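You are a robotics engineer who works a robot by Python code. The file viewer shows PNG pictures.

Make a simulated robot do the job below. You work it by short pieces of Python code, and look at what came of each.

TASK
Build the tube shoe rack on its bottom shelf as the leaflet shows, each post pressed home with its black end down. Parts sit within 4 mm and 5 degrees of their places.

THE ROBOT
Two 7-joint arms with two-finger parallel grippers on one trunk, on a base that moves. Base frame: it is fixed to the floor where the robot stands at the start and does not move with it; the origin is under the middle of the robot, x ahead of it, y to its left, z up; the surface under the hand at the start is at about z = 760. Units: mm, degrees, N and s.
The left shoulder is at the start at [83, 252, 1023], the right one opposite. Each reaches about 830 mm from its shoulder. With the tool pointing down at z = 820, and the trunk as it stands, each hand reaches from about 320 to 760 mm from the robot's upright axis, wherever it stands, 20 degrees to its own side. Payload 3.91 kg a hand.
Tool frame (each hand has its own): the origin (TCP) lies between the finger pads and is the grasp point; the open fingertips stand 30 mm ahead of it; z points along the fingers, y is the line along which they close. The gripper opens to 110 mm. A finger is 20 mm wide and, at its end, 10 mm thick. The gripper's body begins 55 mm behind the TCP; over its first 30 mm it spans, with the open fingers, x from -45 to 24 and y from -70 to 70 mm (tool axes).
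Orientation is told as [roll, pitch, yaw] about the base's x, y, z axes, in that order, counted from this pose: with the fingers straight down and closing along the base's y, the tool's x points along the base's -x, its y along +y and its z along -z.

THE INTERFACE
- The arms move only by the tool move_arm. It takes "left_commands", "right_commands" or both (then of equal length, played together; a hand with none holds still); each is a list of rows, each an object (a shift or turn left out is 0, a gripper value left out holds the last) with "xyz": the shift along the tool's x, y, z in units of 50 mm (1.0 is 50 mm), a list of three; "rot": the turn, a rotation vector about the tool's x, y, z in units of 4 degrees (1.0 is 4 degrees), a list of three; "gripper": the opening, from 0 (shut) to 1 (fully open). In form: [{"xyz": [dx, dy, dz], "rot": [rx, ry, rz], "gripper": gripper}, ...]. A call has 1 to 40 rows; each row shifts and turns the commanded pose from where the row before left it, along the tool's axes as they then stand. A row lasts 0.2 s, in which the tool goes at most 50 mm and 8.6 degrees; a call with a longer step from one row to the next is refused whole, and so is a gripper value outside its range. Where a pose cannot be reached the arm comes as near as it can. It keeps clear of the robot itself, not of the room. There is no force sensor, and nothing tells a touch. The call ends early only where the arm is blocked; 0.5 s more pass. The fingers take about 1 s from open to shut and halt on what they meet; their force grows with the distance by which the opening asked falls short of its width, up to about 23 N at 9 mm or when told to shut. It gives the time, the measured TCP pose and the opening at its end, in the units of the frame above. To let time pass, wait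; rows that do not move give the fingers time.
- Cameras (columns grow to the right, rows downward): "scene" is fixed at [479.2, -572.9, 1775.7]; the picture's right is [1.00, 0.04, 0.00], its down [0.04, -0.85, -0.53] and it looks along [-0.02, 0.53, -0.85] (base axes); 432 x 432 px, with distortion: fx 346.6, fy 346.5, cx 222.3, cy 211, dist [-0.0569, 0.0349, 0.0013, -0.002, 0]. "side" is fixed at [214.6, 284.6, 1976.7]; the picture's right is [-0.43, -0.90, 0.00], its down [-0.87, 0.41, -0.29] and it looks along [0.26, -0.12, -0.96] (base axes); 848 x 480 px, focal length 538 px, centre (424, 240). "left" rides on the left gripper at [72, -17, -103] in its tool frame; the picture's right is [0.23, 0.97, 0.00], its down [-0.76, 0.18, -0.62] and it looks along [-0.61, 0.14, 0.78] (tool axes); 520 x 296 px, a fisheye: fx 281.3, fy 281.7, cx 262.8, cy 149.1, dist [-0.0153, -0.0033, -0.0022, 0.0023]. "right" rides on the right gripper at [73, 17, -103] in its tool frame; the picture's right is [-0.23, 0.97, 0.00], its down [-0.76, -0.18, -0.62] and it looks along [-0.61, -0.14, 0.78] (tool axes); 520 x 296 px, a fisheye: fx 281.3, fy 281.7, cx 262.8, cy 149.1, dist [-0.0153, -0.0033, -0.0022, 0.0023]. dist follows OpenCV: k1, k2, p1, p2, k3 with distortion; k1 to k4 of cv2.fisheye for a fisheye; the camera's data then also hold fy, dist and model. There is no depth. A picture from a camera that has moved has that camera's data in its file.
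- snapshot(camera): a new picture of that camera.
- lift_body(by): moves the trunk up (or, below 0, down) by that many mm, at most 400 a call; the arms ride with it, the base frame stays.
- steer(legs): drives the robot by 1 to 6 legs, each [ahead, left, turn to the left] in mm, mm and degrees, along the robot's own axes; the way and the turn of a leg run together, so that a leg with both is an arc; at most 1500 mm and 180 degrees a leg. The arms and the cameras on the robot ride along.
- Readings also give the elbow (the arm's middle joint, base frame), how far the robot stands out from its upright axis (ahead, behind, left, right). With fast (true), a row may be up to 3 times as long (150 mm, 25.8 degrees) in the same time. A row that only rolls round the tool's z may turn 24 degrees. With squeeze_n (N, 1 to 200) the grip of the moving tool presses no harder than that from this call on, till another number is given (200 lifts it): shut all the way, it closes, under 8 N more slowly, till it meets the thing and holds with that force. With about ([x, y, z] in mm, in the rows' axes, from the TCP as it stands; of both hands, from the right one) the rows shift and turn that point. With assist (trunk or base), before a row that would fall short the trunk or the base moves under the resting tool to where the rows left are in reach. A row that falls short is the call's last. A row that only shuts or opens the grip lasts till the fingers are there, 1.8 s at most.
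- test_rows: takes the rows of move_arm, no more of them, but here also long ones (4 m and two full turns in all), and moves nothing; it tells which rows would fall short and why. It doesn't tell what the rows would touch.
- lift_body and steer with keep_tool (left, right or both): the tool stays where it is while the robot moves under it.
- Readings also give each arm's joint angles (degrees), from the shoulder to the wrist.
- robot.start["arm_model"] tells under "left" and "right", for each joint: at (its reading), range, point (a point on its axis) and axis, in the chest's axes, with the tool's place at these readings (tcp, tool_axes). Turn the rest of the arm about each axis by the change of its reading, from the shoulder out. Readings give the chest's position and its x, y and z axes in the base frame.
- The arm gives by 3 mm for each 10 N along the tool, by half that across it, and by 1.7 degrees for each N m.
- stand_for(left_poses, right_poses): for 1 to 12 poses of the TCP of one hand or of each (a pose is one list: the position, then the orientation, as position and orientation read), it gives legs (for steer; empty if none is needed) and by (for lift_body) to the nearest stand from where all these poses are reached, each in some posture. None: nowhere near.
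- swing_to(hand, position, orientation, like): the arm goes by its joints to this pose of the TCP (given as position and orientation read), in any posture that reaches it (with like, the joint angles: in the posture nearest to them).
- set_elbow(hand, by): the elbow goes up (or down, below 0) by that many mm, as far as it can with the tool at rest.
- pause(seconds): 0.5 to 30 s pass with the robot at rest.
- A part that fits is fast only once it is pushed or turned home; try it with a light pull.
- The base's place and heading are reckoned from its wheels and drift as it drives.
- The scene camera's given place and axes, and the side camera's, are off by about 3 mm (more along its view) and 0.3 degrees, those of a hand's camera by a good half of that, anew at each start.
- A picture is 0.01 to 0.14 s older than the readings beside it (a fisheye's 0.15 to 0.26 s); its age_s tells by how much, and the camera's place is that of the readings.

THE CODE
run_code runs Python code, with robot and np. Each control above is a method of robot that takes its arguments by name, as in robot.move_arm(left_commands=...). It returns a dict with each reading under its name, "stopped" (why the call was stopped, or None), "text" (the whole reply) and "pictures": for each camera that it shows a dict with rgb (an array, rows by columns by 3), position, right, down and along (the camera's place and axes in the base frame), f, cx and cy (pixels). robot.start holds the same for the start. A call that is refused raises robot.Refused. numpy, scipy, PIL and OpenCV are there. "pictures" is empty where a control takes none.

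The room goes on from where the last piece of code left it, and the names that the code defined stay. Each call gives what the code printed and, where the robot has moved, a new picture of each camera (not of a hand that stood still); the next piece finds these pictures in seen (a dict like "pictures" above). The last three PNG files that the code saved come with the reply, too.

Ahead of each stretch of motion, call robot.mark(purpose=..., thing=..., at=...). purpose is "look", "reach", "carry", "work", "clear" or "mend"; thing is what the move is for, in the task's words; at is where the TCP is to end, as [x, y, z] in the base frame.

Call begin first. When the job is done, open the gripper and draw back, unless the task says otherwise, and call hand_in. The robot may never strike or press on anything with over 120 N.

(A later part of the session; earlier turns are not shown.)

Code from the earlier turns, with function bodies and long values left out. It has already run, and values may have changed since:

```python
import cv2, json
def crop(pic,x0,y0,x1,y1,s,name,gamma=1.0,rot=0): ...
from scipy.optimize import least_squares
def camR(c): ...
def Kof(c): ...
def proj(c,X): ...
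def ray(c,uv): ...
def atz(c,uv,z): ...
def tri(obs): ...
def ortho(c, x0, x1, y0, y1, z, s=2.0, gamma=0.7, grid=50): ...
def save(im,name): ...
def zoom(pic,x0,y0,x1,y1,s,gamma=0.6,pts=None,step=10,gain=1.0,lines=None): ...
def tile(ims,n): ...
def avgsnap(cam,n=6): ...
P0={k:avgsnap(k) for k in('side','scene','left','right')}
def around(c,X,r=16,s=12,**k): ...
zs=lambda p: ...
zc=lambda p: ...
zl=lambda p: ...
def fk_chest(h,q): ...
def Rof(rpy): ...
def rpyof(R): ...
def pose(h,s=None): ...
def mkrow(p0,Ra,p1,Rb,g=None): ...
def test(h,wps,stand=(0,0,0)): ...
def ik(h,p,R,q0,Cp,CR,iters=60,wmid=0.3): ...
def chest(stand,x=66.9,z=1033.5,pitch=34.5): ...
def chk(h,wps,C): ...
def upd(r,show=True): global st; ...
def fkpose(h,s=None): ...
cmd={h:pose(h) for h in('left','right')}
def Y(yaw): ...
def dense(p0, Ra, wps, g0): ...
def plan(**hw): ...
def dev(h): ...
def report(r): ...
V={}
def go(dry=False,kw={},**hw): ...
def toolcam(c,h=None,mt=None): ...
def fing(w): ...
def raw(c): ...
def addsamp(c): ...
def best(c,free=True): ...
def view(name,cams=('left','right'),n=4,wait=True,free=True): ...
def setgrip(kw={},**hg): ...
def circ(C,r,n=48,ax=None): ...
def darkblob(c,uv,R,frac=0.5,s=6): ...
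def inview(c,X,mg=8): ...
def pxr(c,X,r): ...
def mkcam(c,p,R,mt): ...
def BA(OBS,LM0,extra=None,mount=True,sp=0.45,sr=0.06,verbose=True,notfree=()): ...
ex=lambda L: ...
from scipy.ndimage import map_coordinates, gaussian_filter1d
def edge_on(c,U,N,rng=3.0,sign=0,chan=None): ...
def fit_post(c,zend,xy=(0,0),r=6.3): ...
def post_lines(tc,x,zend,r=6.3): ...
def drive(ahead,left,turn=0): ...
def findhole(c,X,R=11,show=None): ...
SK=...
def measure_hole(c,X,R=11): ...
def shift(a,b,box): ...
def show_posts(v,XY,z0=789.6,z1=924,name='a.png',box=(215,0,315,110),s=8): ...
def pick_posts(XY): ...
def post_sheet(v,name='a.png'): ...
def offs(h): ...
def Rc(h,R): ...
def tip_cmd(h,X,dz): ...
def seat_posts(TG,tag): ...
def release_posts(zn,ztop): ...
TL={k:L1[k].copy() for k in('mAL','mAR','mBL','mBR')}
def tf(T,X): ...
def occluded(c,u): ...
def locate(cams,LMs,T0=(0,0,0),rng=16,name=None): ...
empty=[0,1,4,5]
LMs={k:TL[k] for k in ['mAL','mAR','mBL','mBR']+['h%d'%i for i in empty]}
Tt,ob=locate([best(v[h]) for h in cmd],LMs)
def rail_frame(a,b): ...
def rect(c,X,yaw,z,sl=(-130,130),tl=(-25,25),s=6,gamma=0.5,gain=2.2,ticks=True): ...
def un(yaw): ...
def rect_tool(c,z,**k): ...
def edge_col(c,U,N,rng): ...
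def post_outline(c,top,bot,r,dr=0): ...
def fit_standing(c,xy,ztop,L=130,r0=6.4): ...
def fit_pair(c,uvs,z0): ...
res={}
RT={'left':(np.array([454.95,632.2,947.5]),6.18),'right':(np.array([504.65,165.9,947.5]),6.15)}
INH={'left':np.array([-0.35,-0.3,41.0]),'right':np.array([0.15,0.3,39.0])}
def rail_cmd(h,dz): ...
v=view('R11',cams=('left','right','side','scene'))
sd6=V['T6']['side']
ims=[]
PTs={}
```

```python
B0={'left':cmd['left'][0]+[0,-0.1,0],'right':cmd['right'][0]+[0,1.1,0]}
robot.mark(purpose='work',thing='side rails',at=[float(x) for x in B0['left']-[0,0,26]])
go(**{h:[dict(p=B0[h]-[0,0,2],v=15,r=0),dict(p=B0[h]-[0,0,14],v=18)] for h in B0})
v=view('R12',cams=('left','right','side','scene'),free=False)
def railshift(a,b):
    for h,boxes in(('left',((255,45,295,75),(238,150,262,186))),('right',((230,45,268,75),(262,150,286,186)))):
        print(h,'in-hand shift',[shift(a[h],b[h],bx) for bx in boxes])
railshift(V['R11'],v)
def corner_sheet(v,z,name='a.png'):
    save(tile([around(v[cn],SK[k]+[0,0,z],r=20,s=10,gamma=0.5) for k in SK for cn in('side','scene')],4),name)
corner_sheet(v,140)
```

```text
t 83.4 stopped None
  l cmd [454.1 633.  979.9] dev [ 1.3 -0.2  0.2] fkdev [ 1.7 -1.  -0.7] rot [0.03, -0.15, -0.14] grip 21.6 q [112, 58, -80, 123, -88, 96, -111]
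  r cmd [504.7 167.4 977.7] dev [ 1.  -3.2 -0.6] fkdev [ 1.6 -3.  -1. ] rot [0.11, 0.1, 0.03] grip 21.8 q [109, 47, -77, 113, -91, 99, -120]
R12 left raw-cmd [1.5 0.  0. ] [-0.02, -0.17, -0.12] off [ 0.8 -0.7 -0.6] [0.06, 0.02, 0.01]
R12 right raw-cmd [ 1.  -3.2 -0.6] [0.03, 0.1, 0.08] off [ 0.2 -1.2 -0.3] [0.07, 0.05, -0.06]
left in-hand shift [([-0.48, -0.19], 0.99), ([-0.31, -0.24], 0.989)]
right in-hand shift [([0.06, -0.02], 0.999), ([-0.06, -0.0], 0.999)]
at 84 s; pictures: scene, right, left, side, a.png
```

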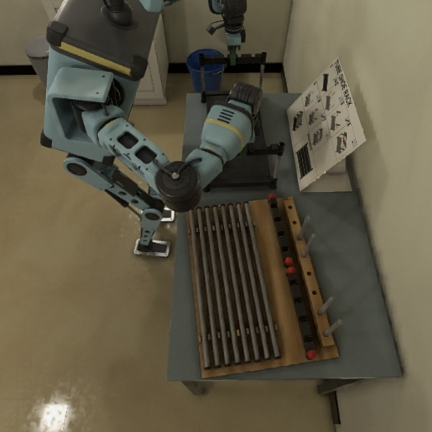

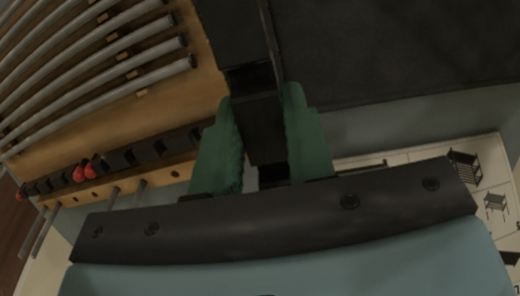

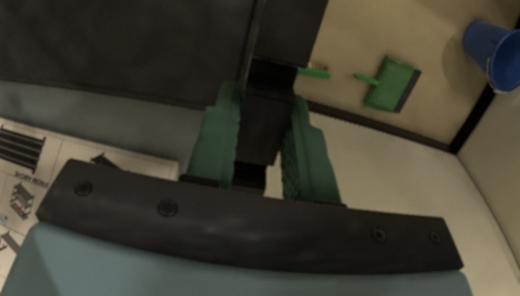

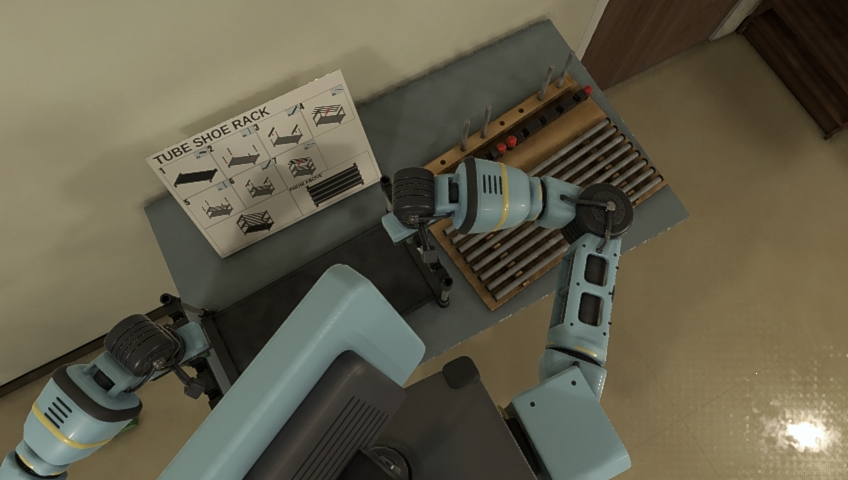

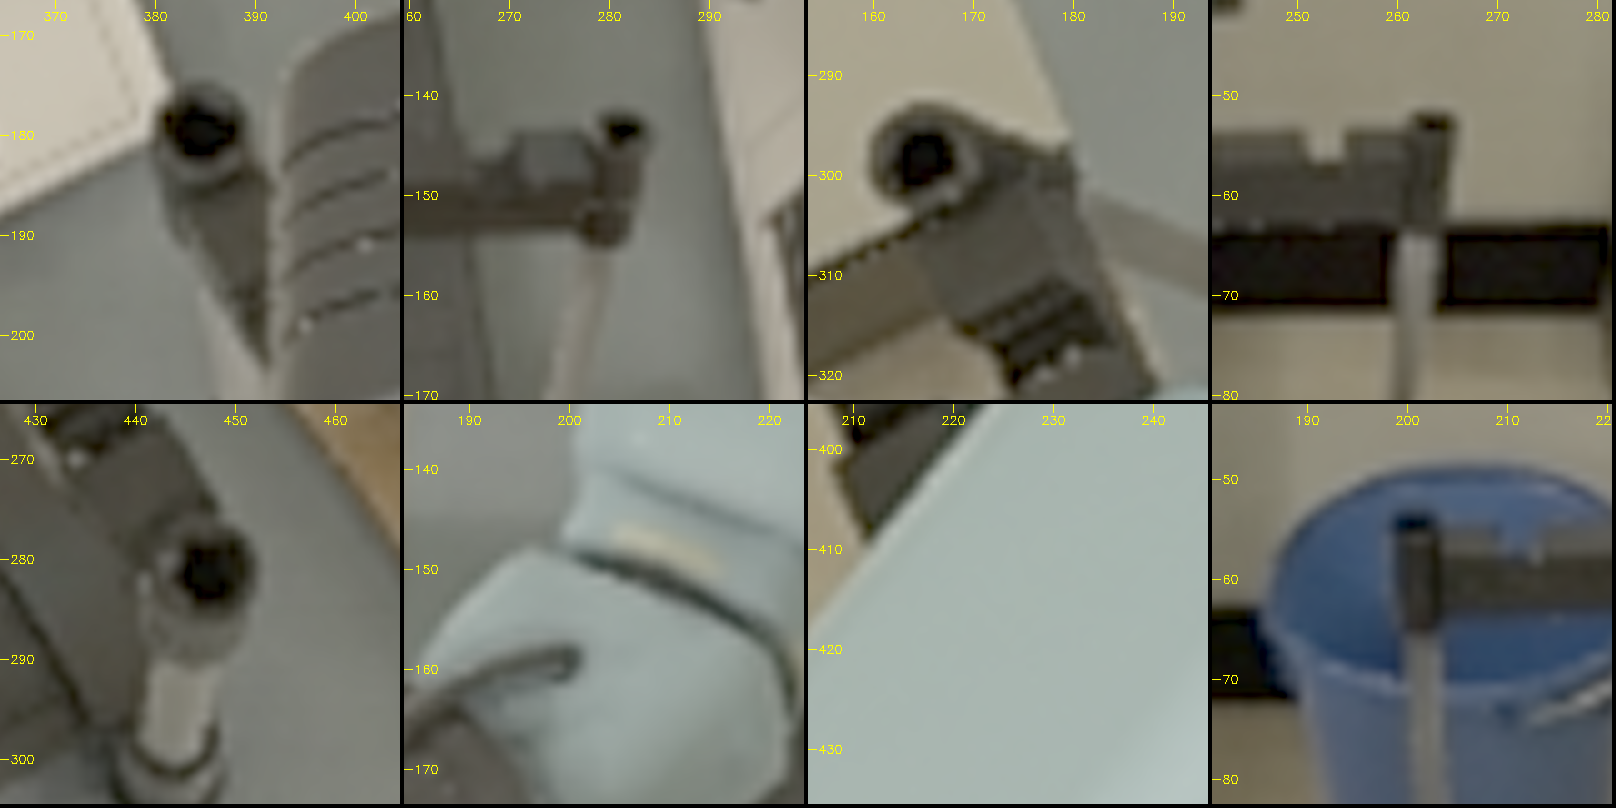

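```python
go(**{h:[dict(p=B0[h]-[0,0,22],v=25,r=0),dict(p=B0[h]-[0,0,32],v=15)] for h in B0})
v=view('R13',cams=('left','right','side','scene'),free=False)
railshift(V['R11'],v)
print({h:round(947.5+INH[h][2]-raw(v[h])[0][2],1) for h in B0})
corner_sheet(v,140)
```

```text
t 85.4 stopped None
  l cmd [454.1 633.  961.9] dev [ 1.7 -1.3  6.1] fkdev [ 0.6 -1.2  7.5] rot [0.15, -0.34, -0.04] grip 21.6 q [113, 58, -83, 123, -89, 94, -111]
  r cmd [504.7 167.4 959.7] dev [ 0.1 -2.5  8. ] fkdev [ 0.  -2.7  8. ] rot [0.13, -0.09, -0.17] grip 21.8 q [110, 47, -79, 113, -92, 97, -120]
R13 left raw-cmd [ 1.2 -1.1  6.3] [0.08, -0.39, -0.01] off [ 0.8 -0.7 -0.6] [0.06, 0.02, 0.01]
R13 right raw-cmd [ 0.1 -2.2  8.3] [0.14, -0.08, -0.07] off [ 0.2 -1.2 -0.3] [0.07, 0.05, -0.06]
left in-hand shift [([-0.33, -0.22], 0.989), ([-0.36, -0.16], 0.995)]
right in-hand shift [([-0.61, 0.34], 0.987), ([-0.08, -0.04], 0.998)]
{'left': np.float64(20.3), 'right': np.float64(18.5)}
at 86 s; pictures: scene, right, left, side, a.png
```

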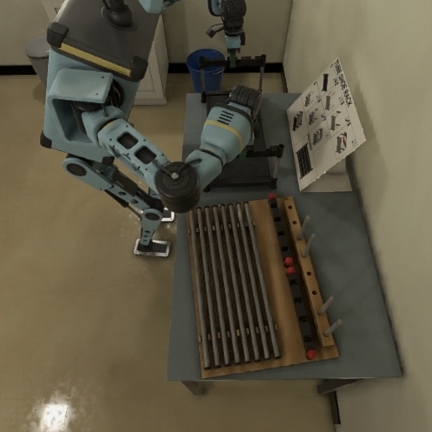

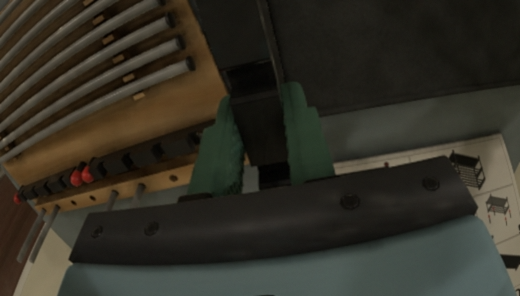

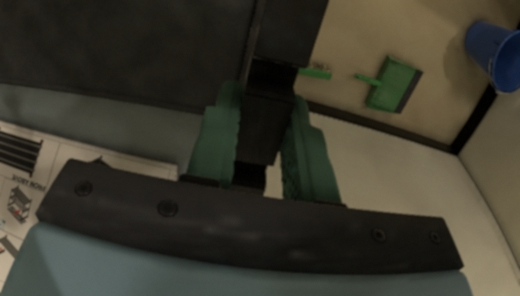

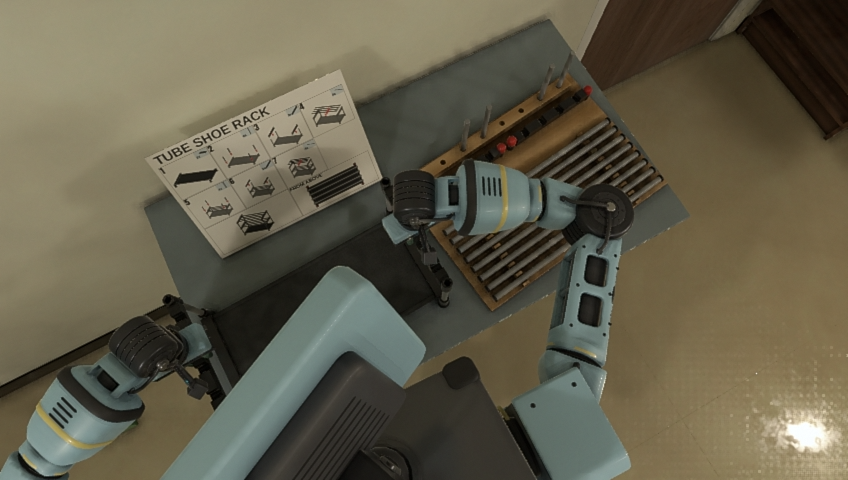

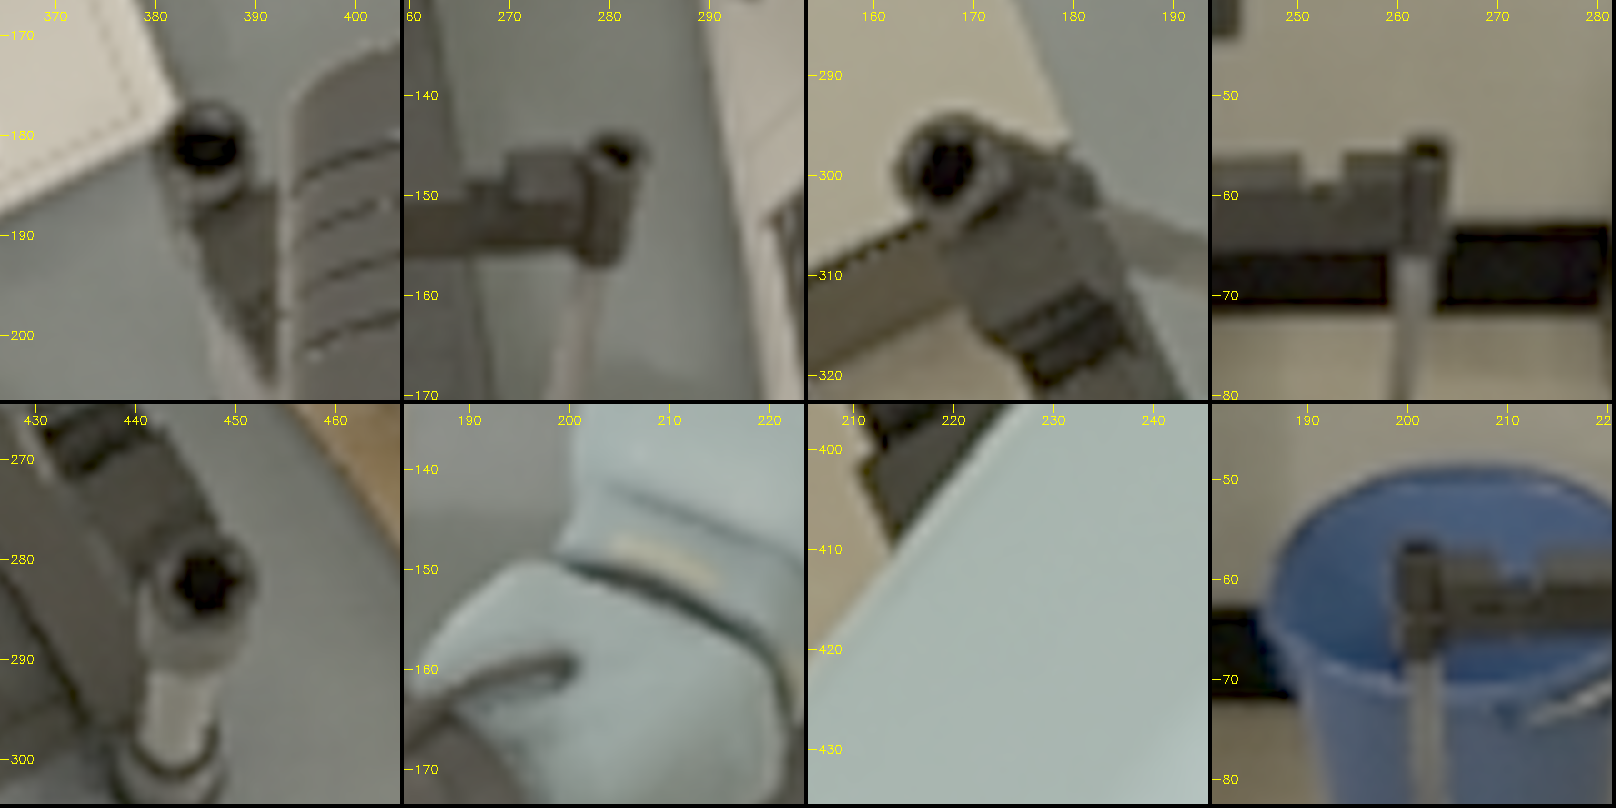

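```python
zn={h:raw(v[h])[0][2]-offs(h)[0][2] for h in B0}; print(zn)
go(**{h:[dict(p=np.r_[B0[h][:2],zn[h]+3.5],v=20)] for h in B0})
v=view('R14',cams=('left','right','side','scene'),free=False)
a=V['R13']; railshift(a,v)
def try_shift(a,b,bx):
    try: return shift(a,b,bx)
    except Exception as e: return 'fail'
print('left shelf edge',try_shift(a['left'],v['left'],(100,85,205,120)),'leaflet',try_shift(a['left'],v['left'],(5,125,55,165)))
print('right shelf edge',try_shift(a['right'],v['right'],(330,85,480,125)),'tubes',try_shift(a['right'],v['right'],(130,10,200,90)))
print('scene: rail end',try_shift(a['scene'],v['scene'],(268,140,288,156)),'foot',try_shift(a['scene'],v['scene'],(265,172,283,192)),'foot',try_shift(a['scene'],v['scene'],(199,175,216,195)),'foot FL',try_shift(a['scene'],v['scene'],(250,84,266,104)))
def dif(a,b,g=4): return np.clip(128+g*(b['rgb']-a['rgb']),0,255).astype(np.uint8)
save(tile([cv2.resize(dif(a[h],v[h]),None,fx=2,fy=2) for h in('left','right')],1),'a.png')
save(cv2.resize(dif(a['scene'],v['scene'])[20:210,170:310],None,fx=5,fy=5),'b.png')
```

```text
{'left': np.float64(968.760881096899), 'right': np.float64(968.3053372918347)}
t 87.0 stopped None
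  l cmd [454.1 633.  972.3] dev [1.3 0.  0.8] fkdev [ 1.5 -0.6  0.1] rot [0.13, -0.14, -0.14] grip 21.6 q [114, 58, -82, 123, -89, 95, -111]
  r cmd [504.7 167.4 971.8] dev [ 0.2 -2.6 -1.6] fkdev [ 0.7 -2.1 -0.5] rot [0.13, -0.09, -0.17] grip 21.8 q [111, 47, -79, 113, -91, 98, -119]
R14 left raw-cmd [ 1.1 -0.4  0.3] [0.11, -0.15, -0.1] off [ 0.8 -0.7 -0.6] [0.06, 0.02, 0.01]
R14 right raw-cmd [ 0.3 -2.3 -1. ] [0.04, -0.07, -0.11] off [ 0.2 -1.2 -0.3] [0.07, 0.05, -0.06]
left in-hand shift [([-0.1, -0.11], 0.998), ([-0.12, -0.08], 0.999)]
right in-hand shift [([0.2, -0.04], 0.996), ([0.07, -0.0], 0.999)]
left shelf edge ([0.21, -0.99], 0.998) leaflet ([0.44, -0.62], 0.999)
right shelf edge ([-1.79, -1.37], 0.998) tubes ([1.03, -1.28], 0.991)
scene: rail end ([0.3, -0.79], 0.997) foot ([0.08, -0.01], 0.999) foot ([0.29, -0.14], 0.996) foot FL ([0.1, -0.87], 0.974)
at 88 s; pictures: scene, right, left, side, a.png, b.png
```

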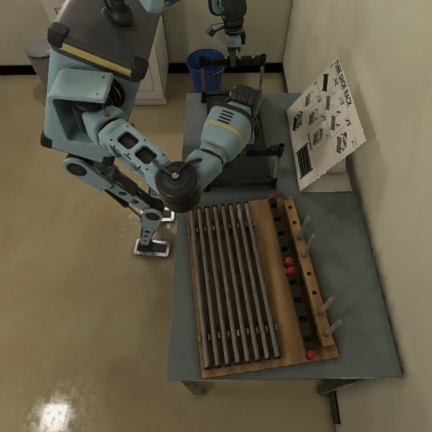

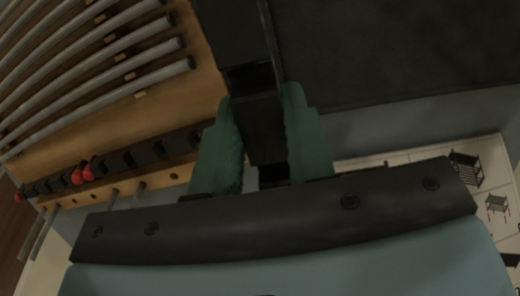

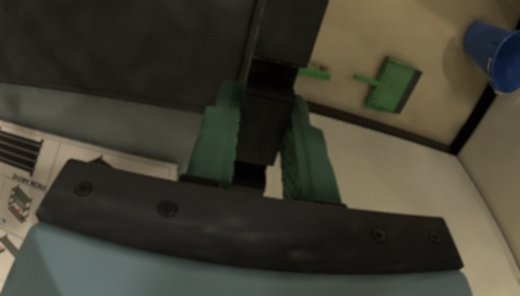

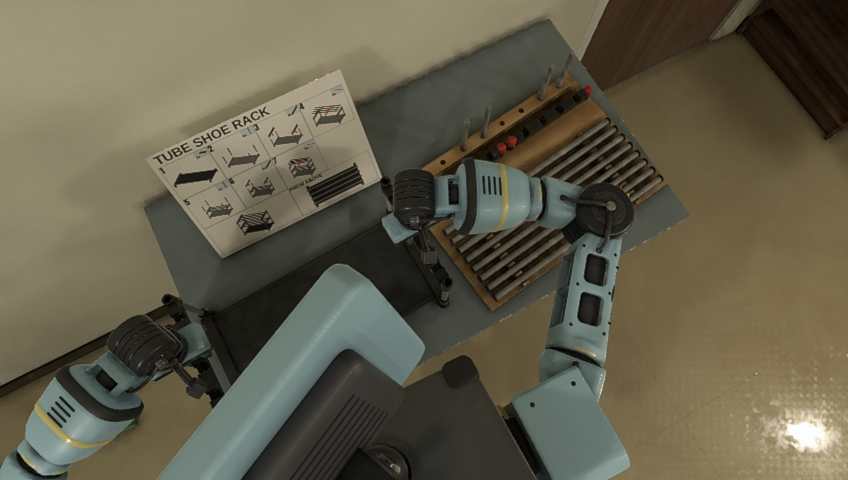

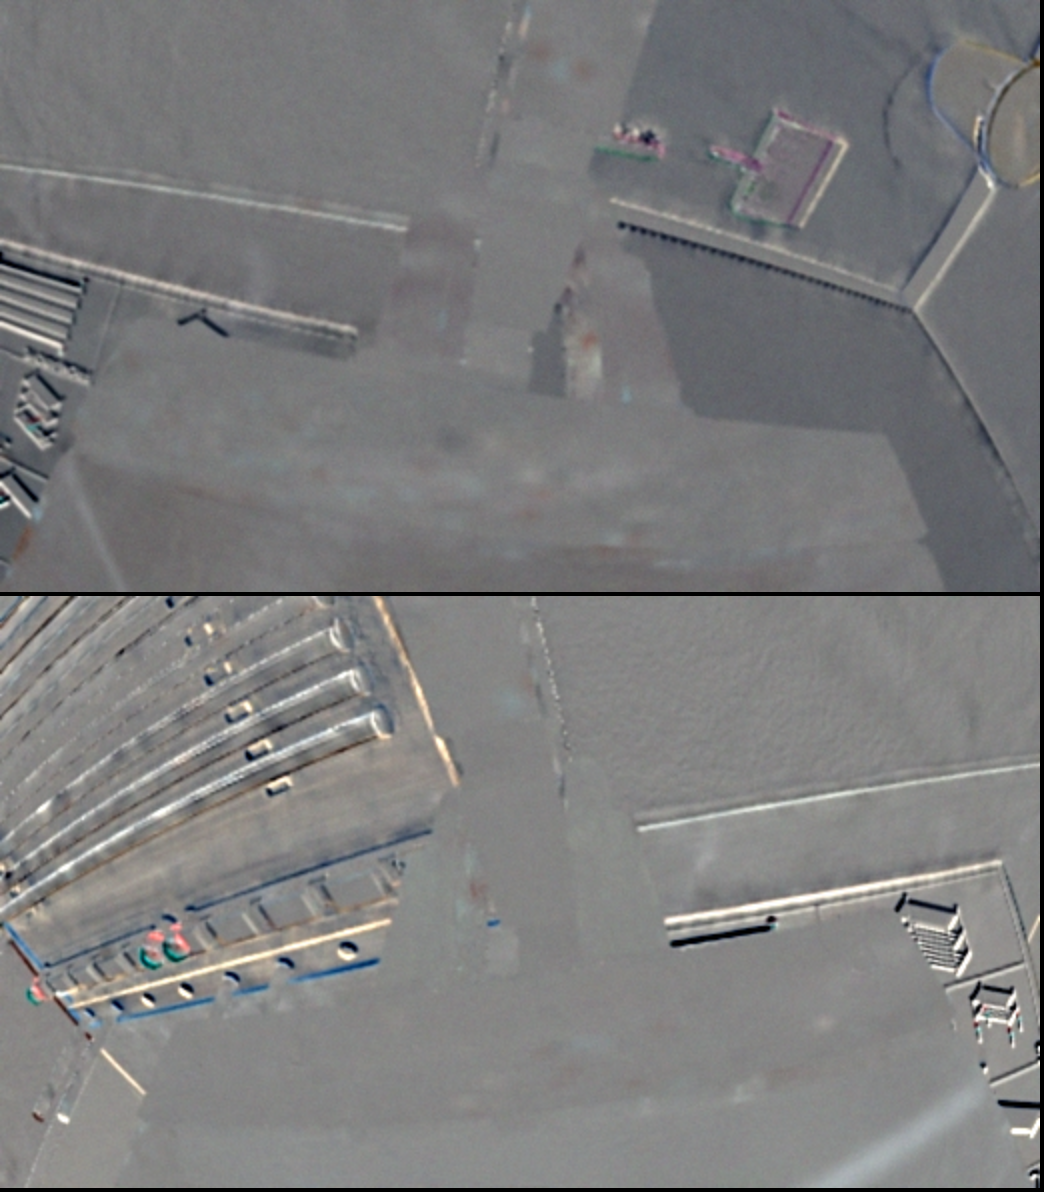

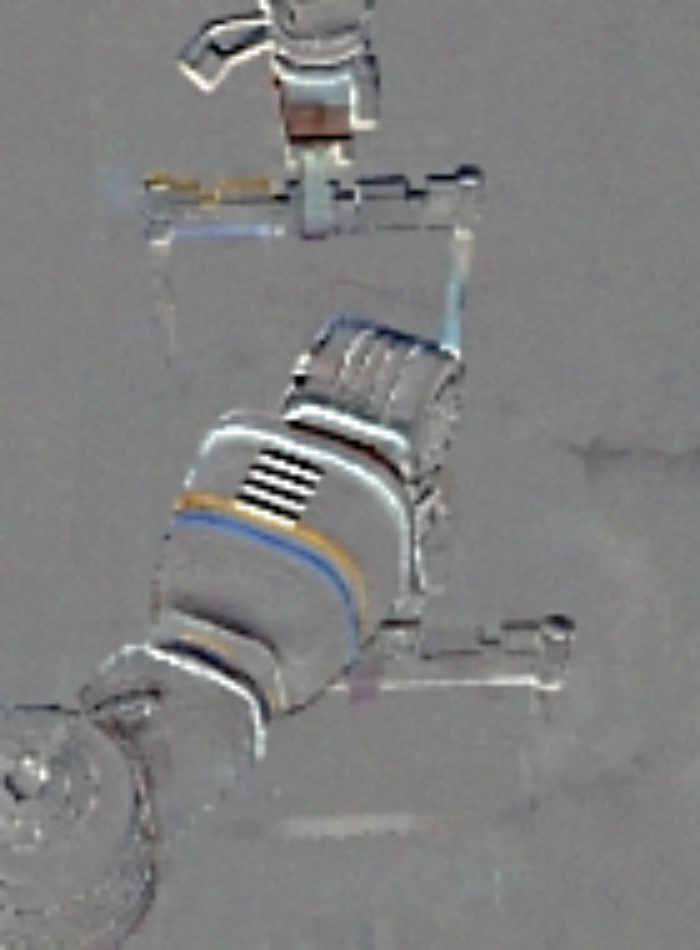

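```python
go(**{h:[dict(p=np.r_[B0[h][:2],zn[h]-13.5],v=15)] for h in B0})
v=view('R15',cams=('left','right','side','scene'),free=False)
a=V['R13']; railshift(a,v)
print({h:round(raw(v[h])[0][2]-raw(a[h])[0][2],1) for h in B0})
print('scene rail ends',[try_shift(a['scene'],v['scene'],b) for b in((268,140,288,158),(252,52,268,66),(196,53,214,68))])
print('side rail ends',[try_shift(a['side'],v['side'],b) for b in((379,174,392,190),(439,274,454,291),(160,292,185,310))])
```

```text
t 89.1 stopped None
  l cmd [454.1 633.  955.3] dev [ 0.9 -1.4 12.9] fkdev [ 0.5 -1.8 12. ] rot [-0.0, -0.76, -0.14] grip 21.7 q [112, 58, -82, 123, -90, 94, -111]
  r cmd [504.7 167.4 954.8] dev [-0.5 -2.4 11.2] fkdev [ 0.5 -2.4 12.1] rot [0.2, -0.79, -0.07] grip 21.2 q [110, 47, -79, 113, -92, 97, -120]
R15 left raw-cmd [ 0.7 -1.1 12. ] [0.0, -0.85, -0.04] off [ 0.8 -0.7 -0.6] [0.06, 0.02, 0.01]
R15 right raw-cmd [-0.4 -2.3 11.9] [0.22, -0.77, -0.08] off [ 0.2 -1.2 -0.3] [0.07, 0.05, -0.06]
left in-hand shift [([-0.47, 1.74], 0.977), ([-0.05, 2.11], 0.995)]
right in-hand shift [([1.85, 1.15], 0.976), ([-0.05, 1.26], 0.99)]
{'left': np.float64(-0.9), 'right': np.float64(-1.3)}
scene rail ends [([0.1, -0.02], 0.997), ([0.09, 0.05], 0.999), ([-0.16, -0.0], 0.997)]
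side rail ends [([-0.1, 0.07], 0.995), ([-0.15, -0.04], 0.995), ([0.16, -0.1], 0.998)]
at 90 s; pictures: scene, right, left, side
```

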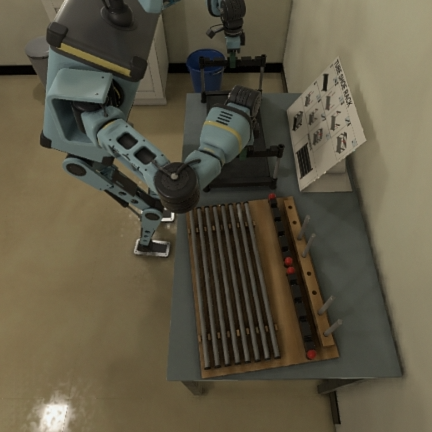

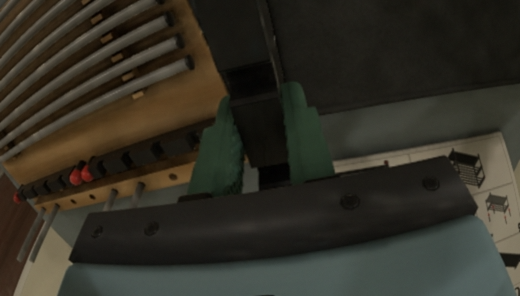

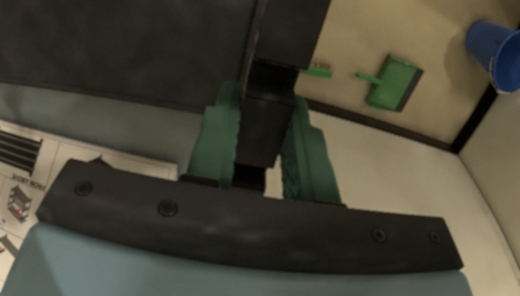

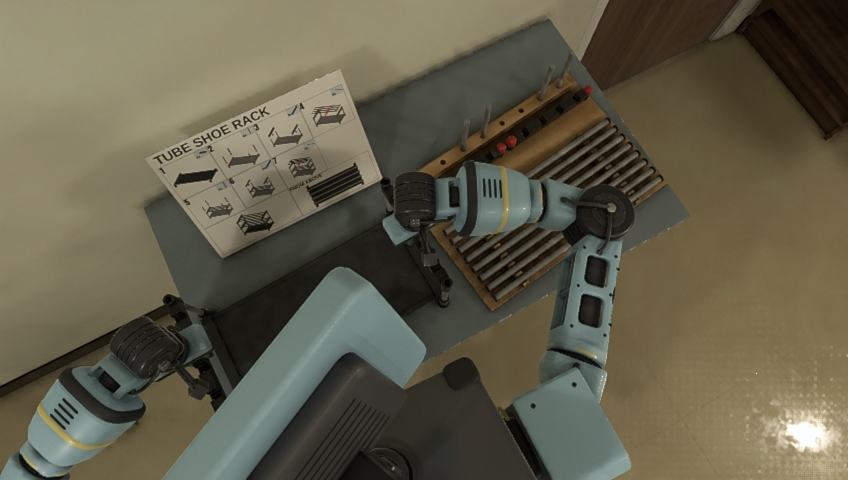

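```python
zn={h:raw(v[h])[0][2]-offs(h)[0][2] for h in B0}
go(**{h:[dict(p=np.r_[B0[h][:2],zn[h]+3.5],v=25)] for h in B0})
v=view('R16',cams=('left','right','side','scene'),free=False)
a=V['R15']
print('scene rail ends',[try_shift(a['scene'],v['scene'],b) for b in((268,140,288,158),(252,52,268,66),(196,53,214,68))])
print('scene feet',[try_shift(a['scene'],v['scene'],b) for b in((265,172,283,192),(199,175,216,195))])
save(cv2.resize(dif(a['scene'],v['scene'])[20:210,170:310],None,fx=5,fy=5),'b.png')
```

```text
t 91.2 stopped None
  l cmd [454.1 633.  971.4] dev [ 0.9 -1.4  0.2] fkdev [ 1.5 -0.4  0.1] rot [-0.07, -0.16, -0.14] grip 21.4 q [113, 58, -82, 123, -89, 95, -110]
  r cmd [504.7 167.4 970.5] dev [ 1.1 -3.  -0.6] fkdev [ 1.  -1.8 -0.7] rot [0.04, -0.2, -0.07] grip 21.6 q [110, 47, -79, 113, -91, 98, -119]
R16 left raw-cmd [ 1.5 -0.9 -0.5] [-0.01, -0.15, -0.06] off [ 0.8 -0.7 -0.6] [0.06, 0.02, 0.01]
R16 right raw-cmd [ 1.1 -3.1 -0.3] [0.01, -0.17, -0.06] off [ 0.2 -1.2 -0.3] [0.07, 0.05, -0.06]
scene rail ends [([0.32, -0.56], 0.995), ([-0.01, -0.62], 0.993), ([0.03, -1.48], 0.978)]
scene feet [([0.08, -0.06], 0.999), ([0.57, 0.01], 0.994)]
at 92 s; pictures: scene, right, left, side, b.png
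```

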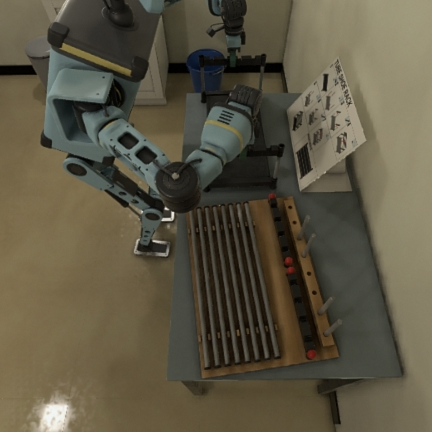

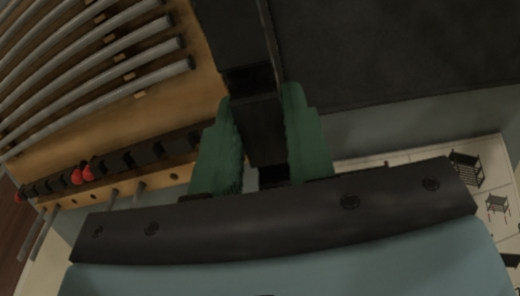

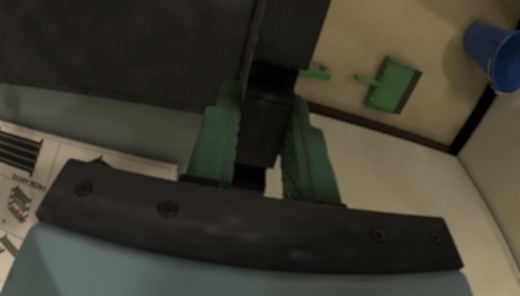

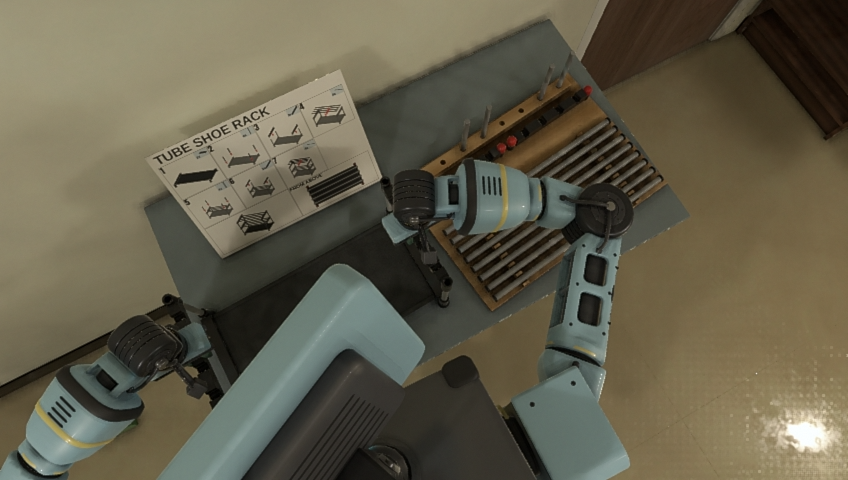

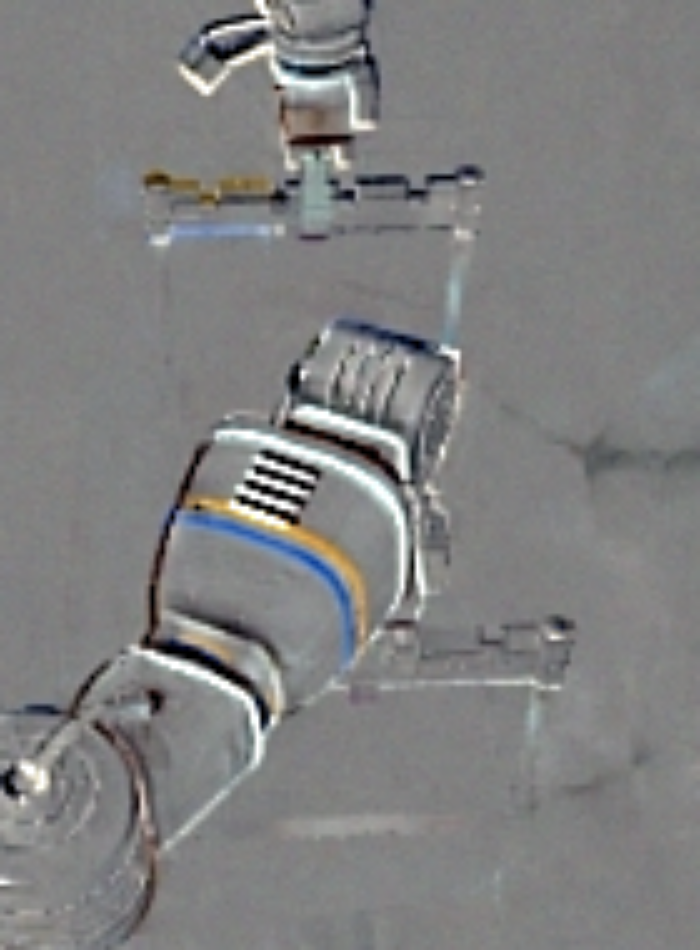

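```python
go(**{h:[dict(p=np.r_[B0[h][:2],zn[h]-3],v=20)] for h in B0})
robot.mark(purpose='clear',thing='side rails',at=[454,633,1035])
setgrip(left=0.4,right=0.4)
go(**{h:[dict(p=np.r_[B0[h][:2],1035],v=150)] for h in B0})
v=view('R17',cams=('left','right','side','scene'))
a=V['R15']
print('scene rail ends',[try_shift(a['scene'],v['scene'],b) for b in((268,140,288,158),(252,52,268,66),(196,53,214,68))])
save(zoom(V['R8q']['right'],60,10,230,200,8,0.5,gain=1.5),'a.png')
save(zoom(V['R11']['right'],100,0,220,110,10,0.5,gain=1.5),'b.png')
```

```text
t 92.4 stopped None
  l cmd [454.1 633.  964.9] dev [ 1.3 -2.1  2. ] fkdev [ 1.6 -1.4  2.8] rot [-0.01, -0.66, 0.06] grip 21.4 q [112, 58, -82, 123, -90, 94, -110]
  r cmd [504.7 167.4 964. ] dev [ 0.7 -1.8  2.6] fkdev [ 1.5 -1.7  2.9] rot [0.18, -0.59, -0.07] grip 21.6 q [110, 47, -79, 114, -92, 97, -119]
t 93.1 stopped None
  l cmd [454.1 633.  964.9] dev [ 1.8 -1.2 -0.6] fkdev [ 2.4 -0.4 -0.9] rot [0.05, -0.35, -0.04] grip 43.4 q [112, 58, -82, 123, -90, 94, -110]
  r cmd [504.7 167.4 964. ] dev [ 0.4 -1.4 -1.7] fkdev [ 1.1 -2.1 -1.8] rot [0.24, -0.18, -0.07] grip 43.6 q [109, 47, -79, 114, -92, 97, -119]
t 94.4 stopped None
  l cmd [ 454.1  633.  1035. ] dev [ 1.7 -0.1  0.1] fkdev [ 1.4 -1.   0.2] rot [0.01, 0.05, 0.06] grip 43.4 q [119, 57, -78, 121, -81, 102, -110]
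  r cmd [ 504.7  167.4 1035. ] dev [-0.4 -3.  -1.1] fkdev [ 0.9 -2.3 -1.2] rot [0.24, -0.18, -0.07] grip 43.6 q [116, 46, -75, 112, -85, 104, -119]
R17 left raw-cmd [ 1.8 -0.6  0.1] [-0.0, 0.01, 0.06] off [ 1.1 -0.7 -0.4] [0.02, 0.01, 0.04]
R17 right raw-cmd [ 0.5 -2.4 -0.7] [0.21, -0.09, -0.04] off [ 0.3 -1.5 -0.4] [0.14, -0.02, -0.05]
scene rail ends [([0.1, -0.18], 0.984), ([0.07, -0.23], 0.994), ([0.03, -0.07], 0.989)]
at 95 s; pictures: scene, right, left, side, a.png, b.png
```

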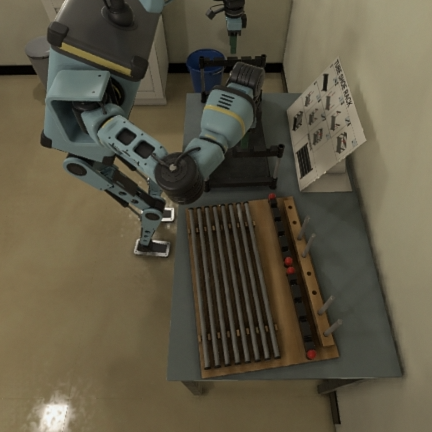

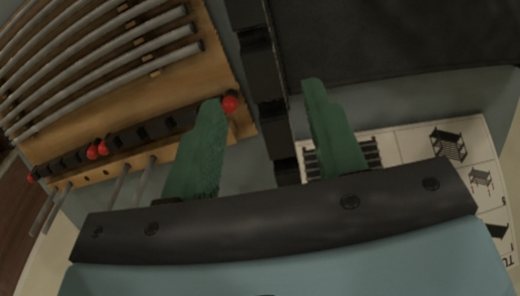

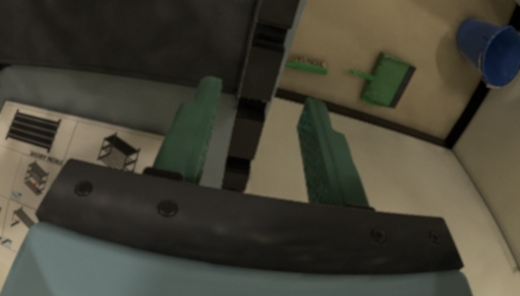

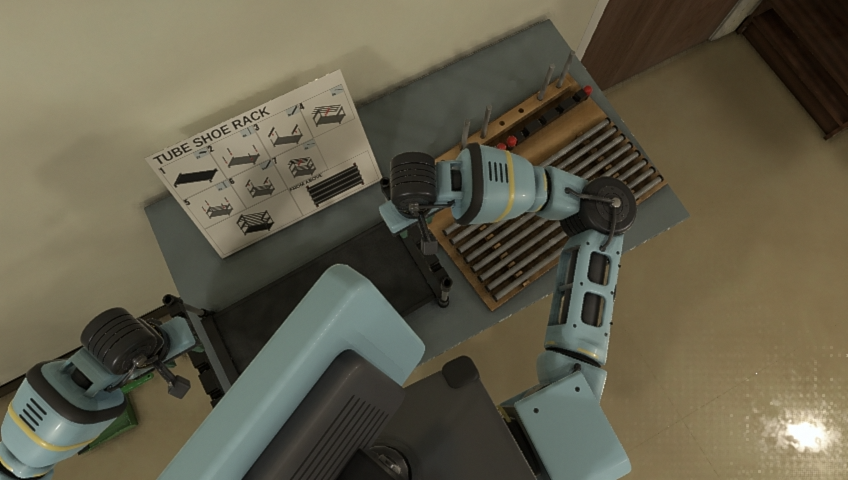

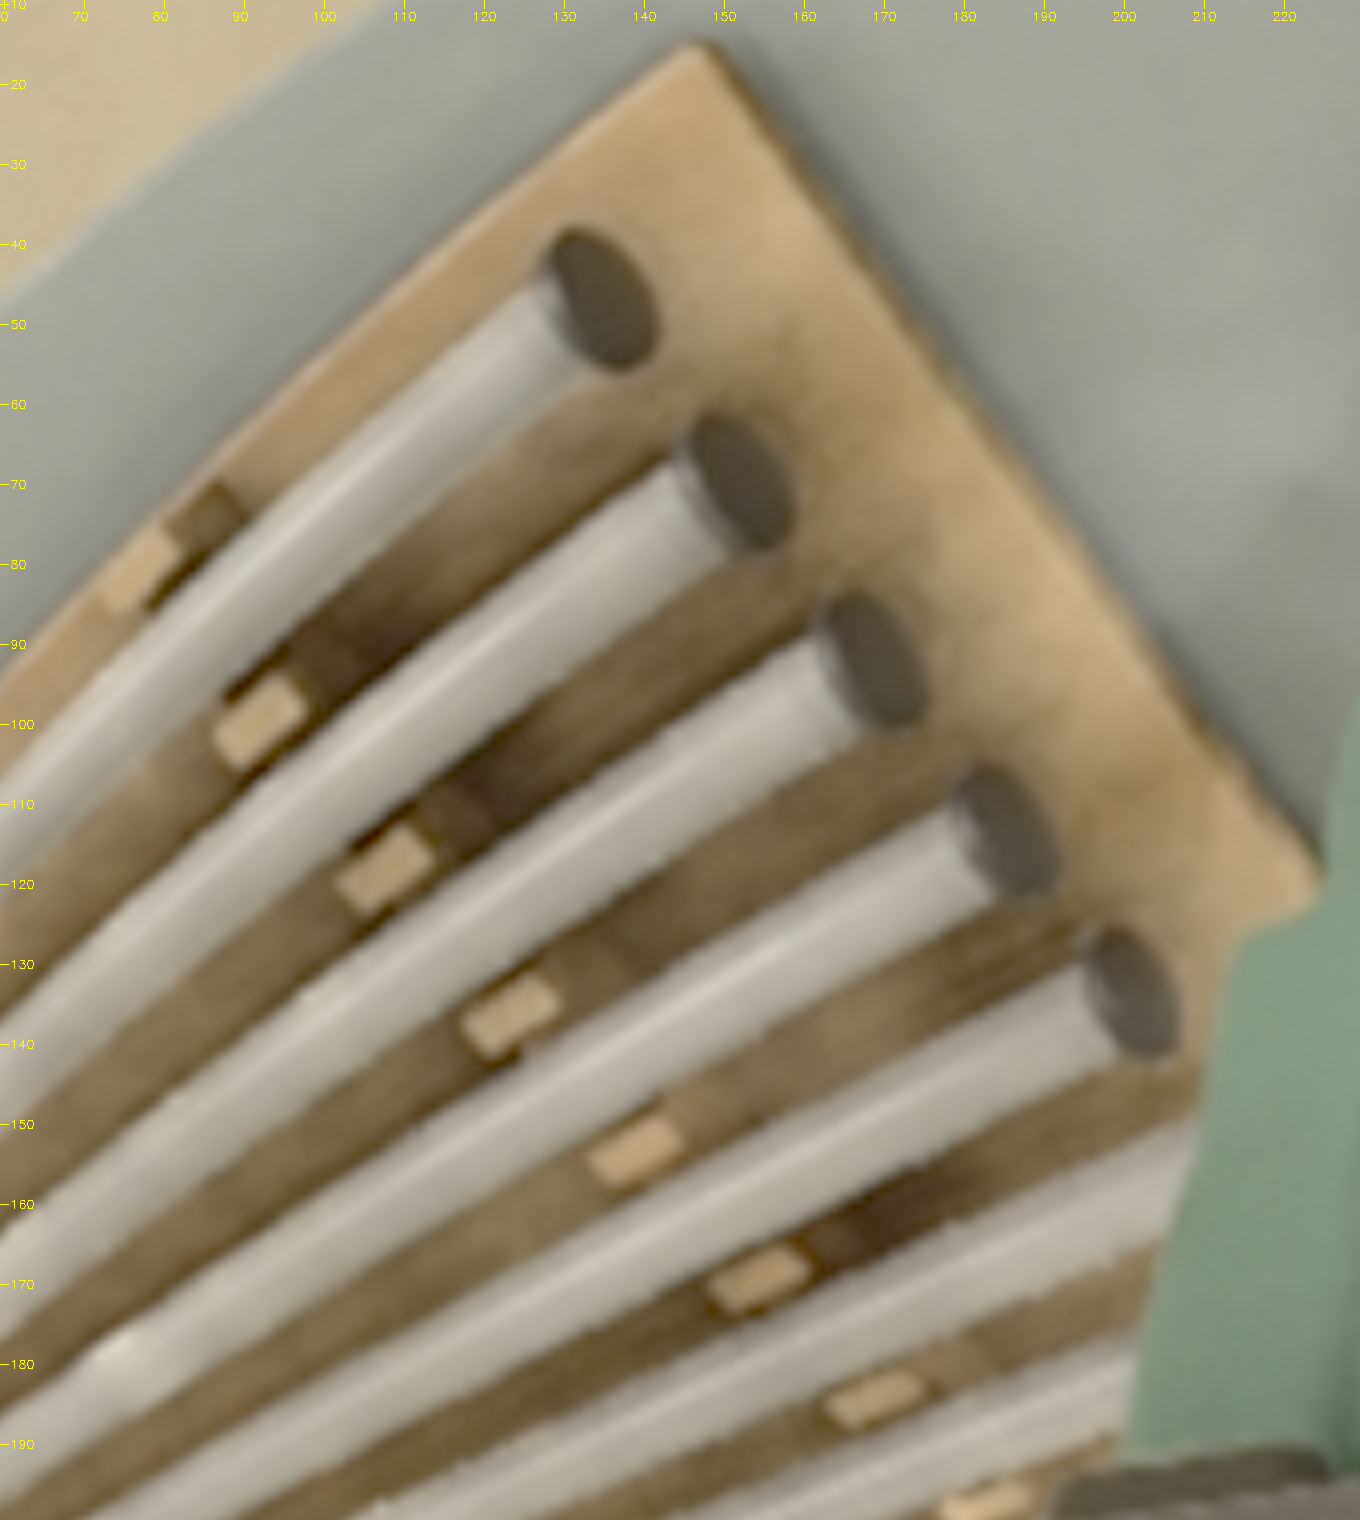

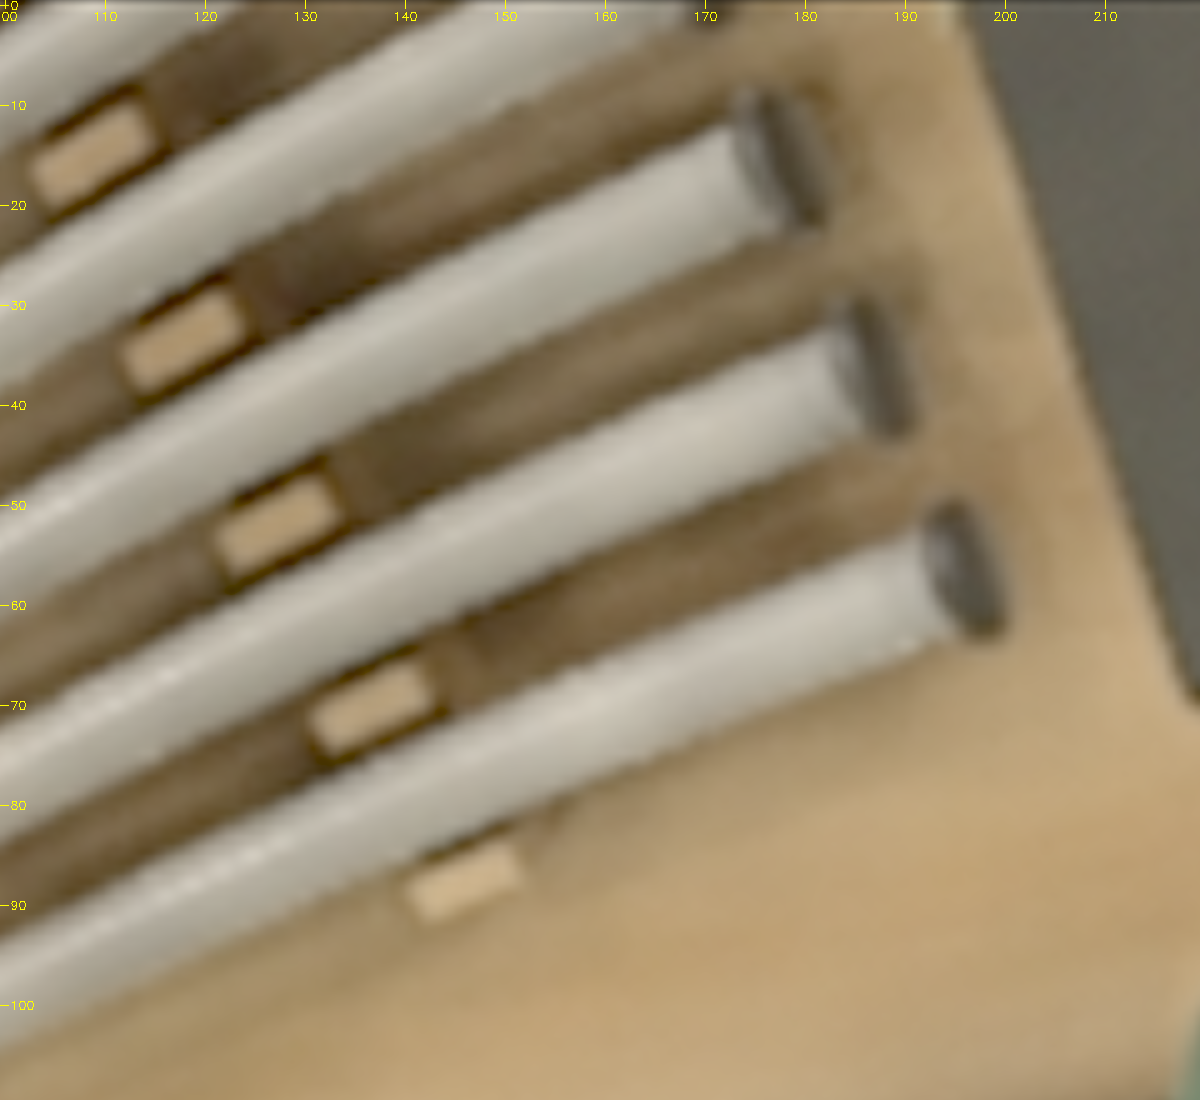

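```python
for h in('left','right'):
    c=P0[h]; c['hand']=h; c['read']=pose(h,robot.start); c['fk']=fkpose(h,robot.start); c['cmd']=c['read']
V['S']={h:P0[h] for h in('left','right')}
LMall={k:TL[k] for k in ['mAL','mAR','mBL','mBR']}
LMh={'h%d'%i:TL['h%d'%i] for i in empty}
T11,_=locate([best(V['R11']['right'])],LMh,(-5,2,0.7))
T5,_=locate([best(V['T5'][h]) for h in cmd],LMs,(0,0,0))
TC=np.array([480,-181.5,789.]); TY=100.3
def tray_rect(c,T,z,sl,tl=(-110,110),s=4,**k): return rect(c,tf(T,TC),TY+T[2],z,sl,tl,s,**k)
vs=[(best(V['S']['right'],False),(0,0,0)),(best(V['T0']['right']),(0,0,0)),(best(V['T6']['right']),Tt),(best(V['T5']['right']),T5),(best(V['T5']['left']),T5),(best(V['T6']['left']),Tt),(best(V['R11']['right']),T11),(best(V['S']['left'],False),(0,0,0))]
save(tile([tray_rect(c,T,789,(-275,-215),s=5,gain=1.5) for c,T in vs[:4]]+[tray_rect(vs[0][0],vs[0][1],789,(215,275),s=5,gain=1.5)],5),'a.png')
save(tile([tray_rect(c,T,789,(215,275),s=5,gain=1.5) for c,T in [vs[1]]+vs[4:]],5),'b.png')
```

```text
T [0.42, 1.44, 0.64] [('r', 'h1', [-0.2, 0.1]), ('r', 'h4', [0.2, -0.1]), ('r', 'h5', [0.1, -0.1])]
T [-0.09, -0.63, 0.16] [('l', 'mAL', [-0.5, -0.1]), ('l', 'mAR', [-0.1, 0.1]), ('l', 'mBL', [-0.2, 0.0]), ('l', 'h0', [0.1, 0.3]), ('l', 'h1', [0.1, 0.6]), ('l', 'h4', [0.4, 0.6]), ('r', 'mAR', [-0.2, -1.0]), ('r', 'mBL', [-0.4, -0.9]), ('r', 'h4', [-0.1, -0.1]), ('r', 'h5', [0.1, -0.0])]
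at 95 s; pictures: a.png, b.png
```

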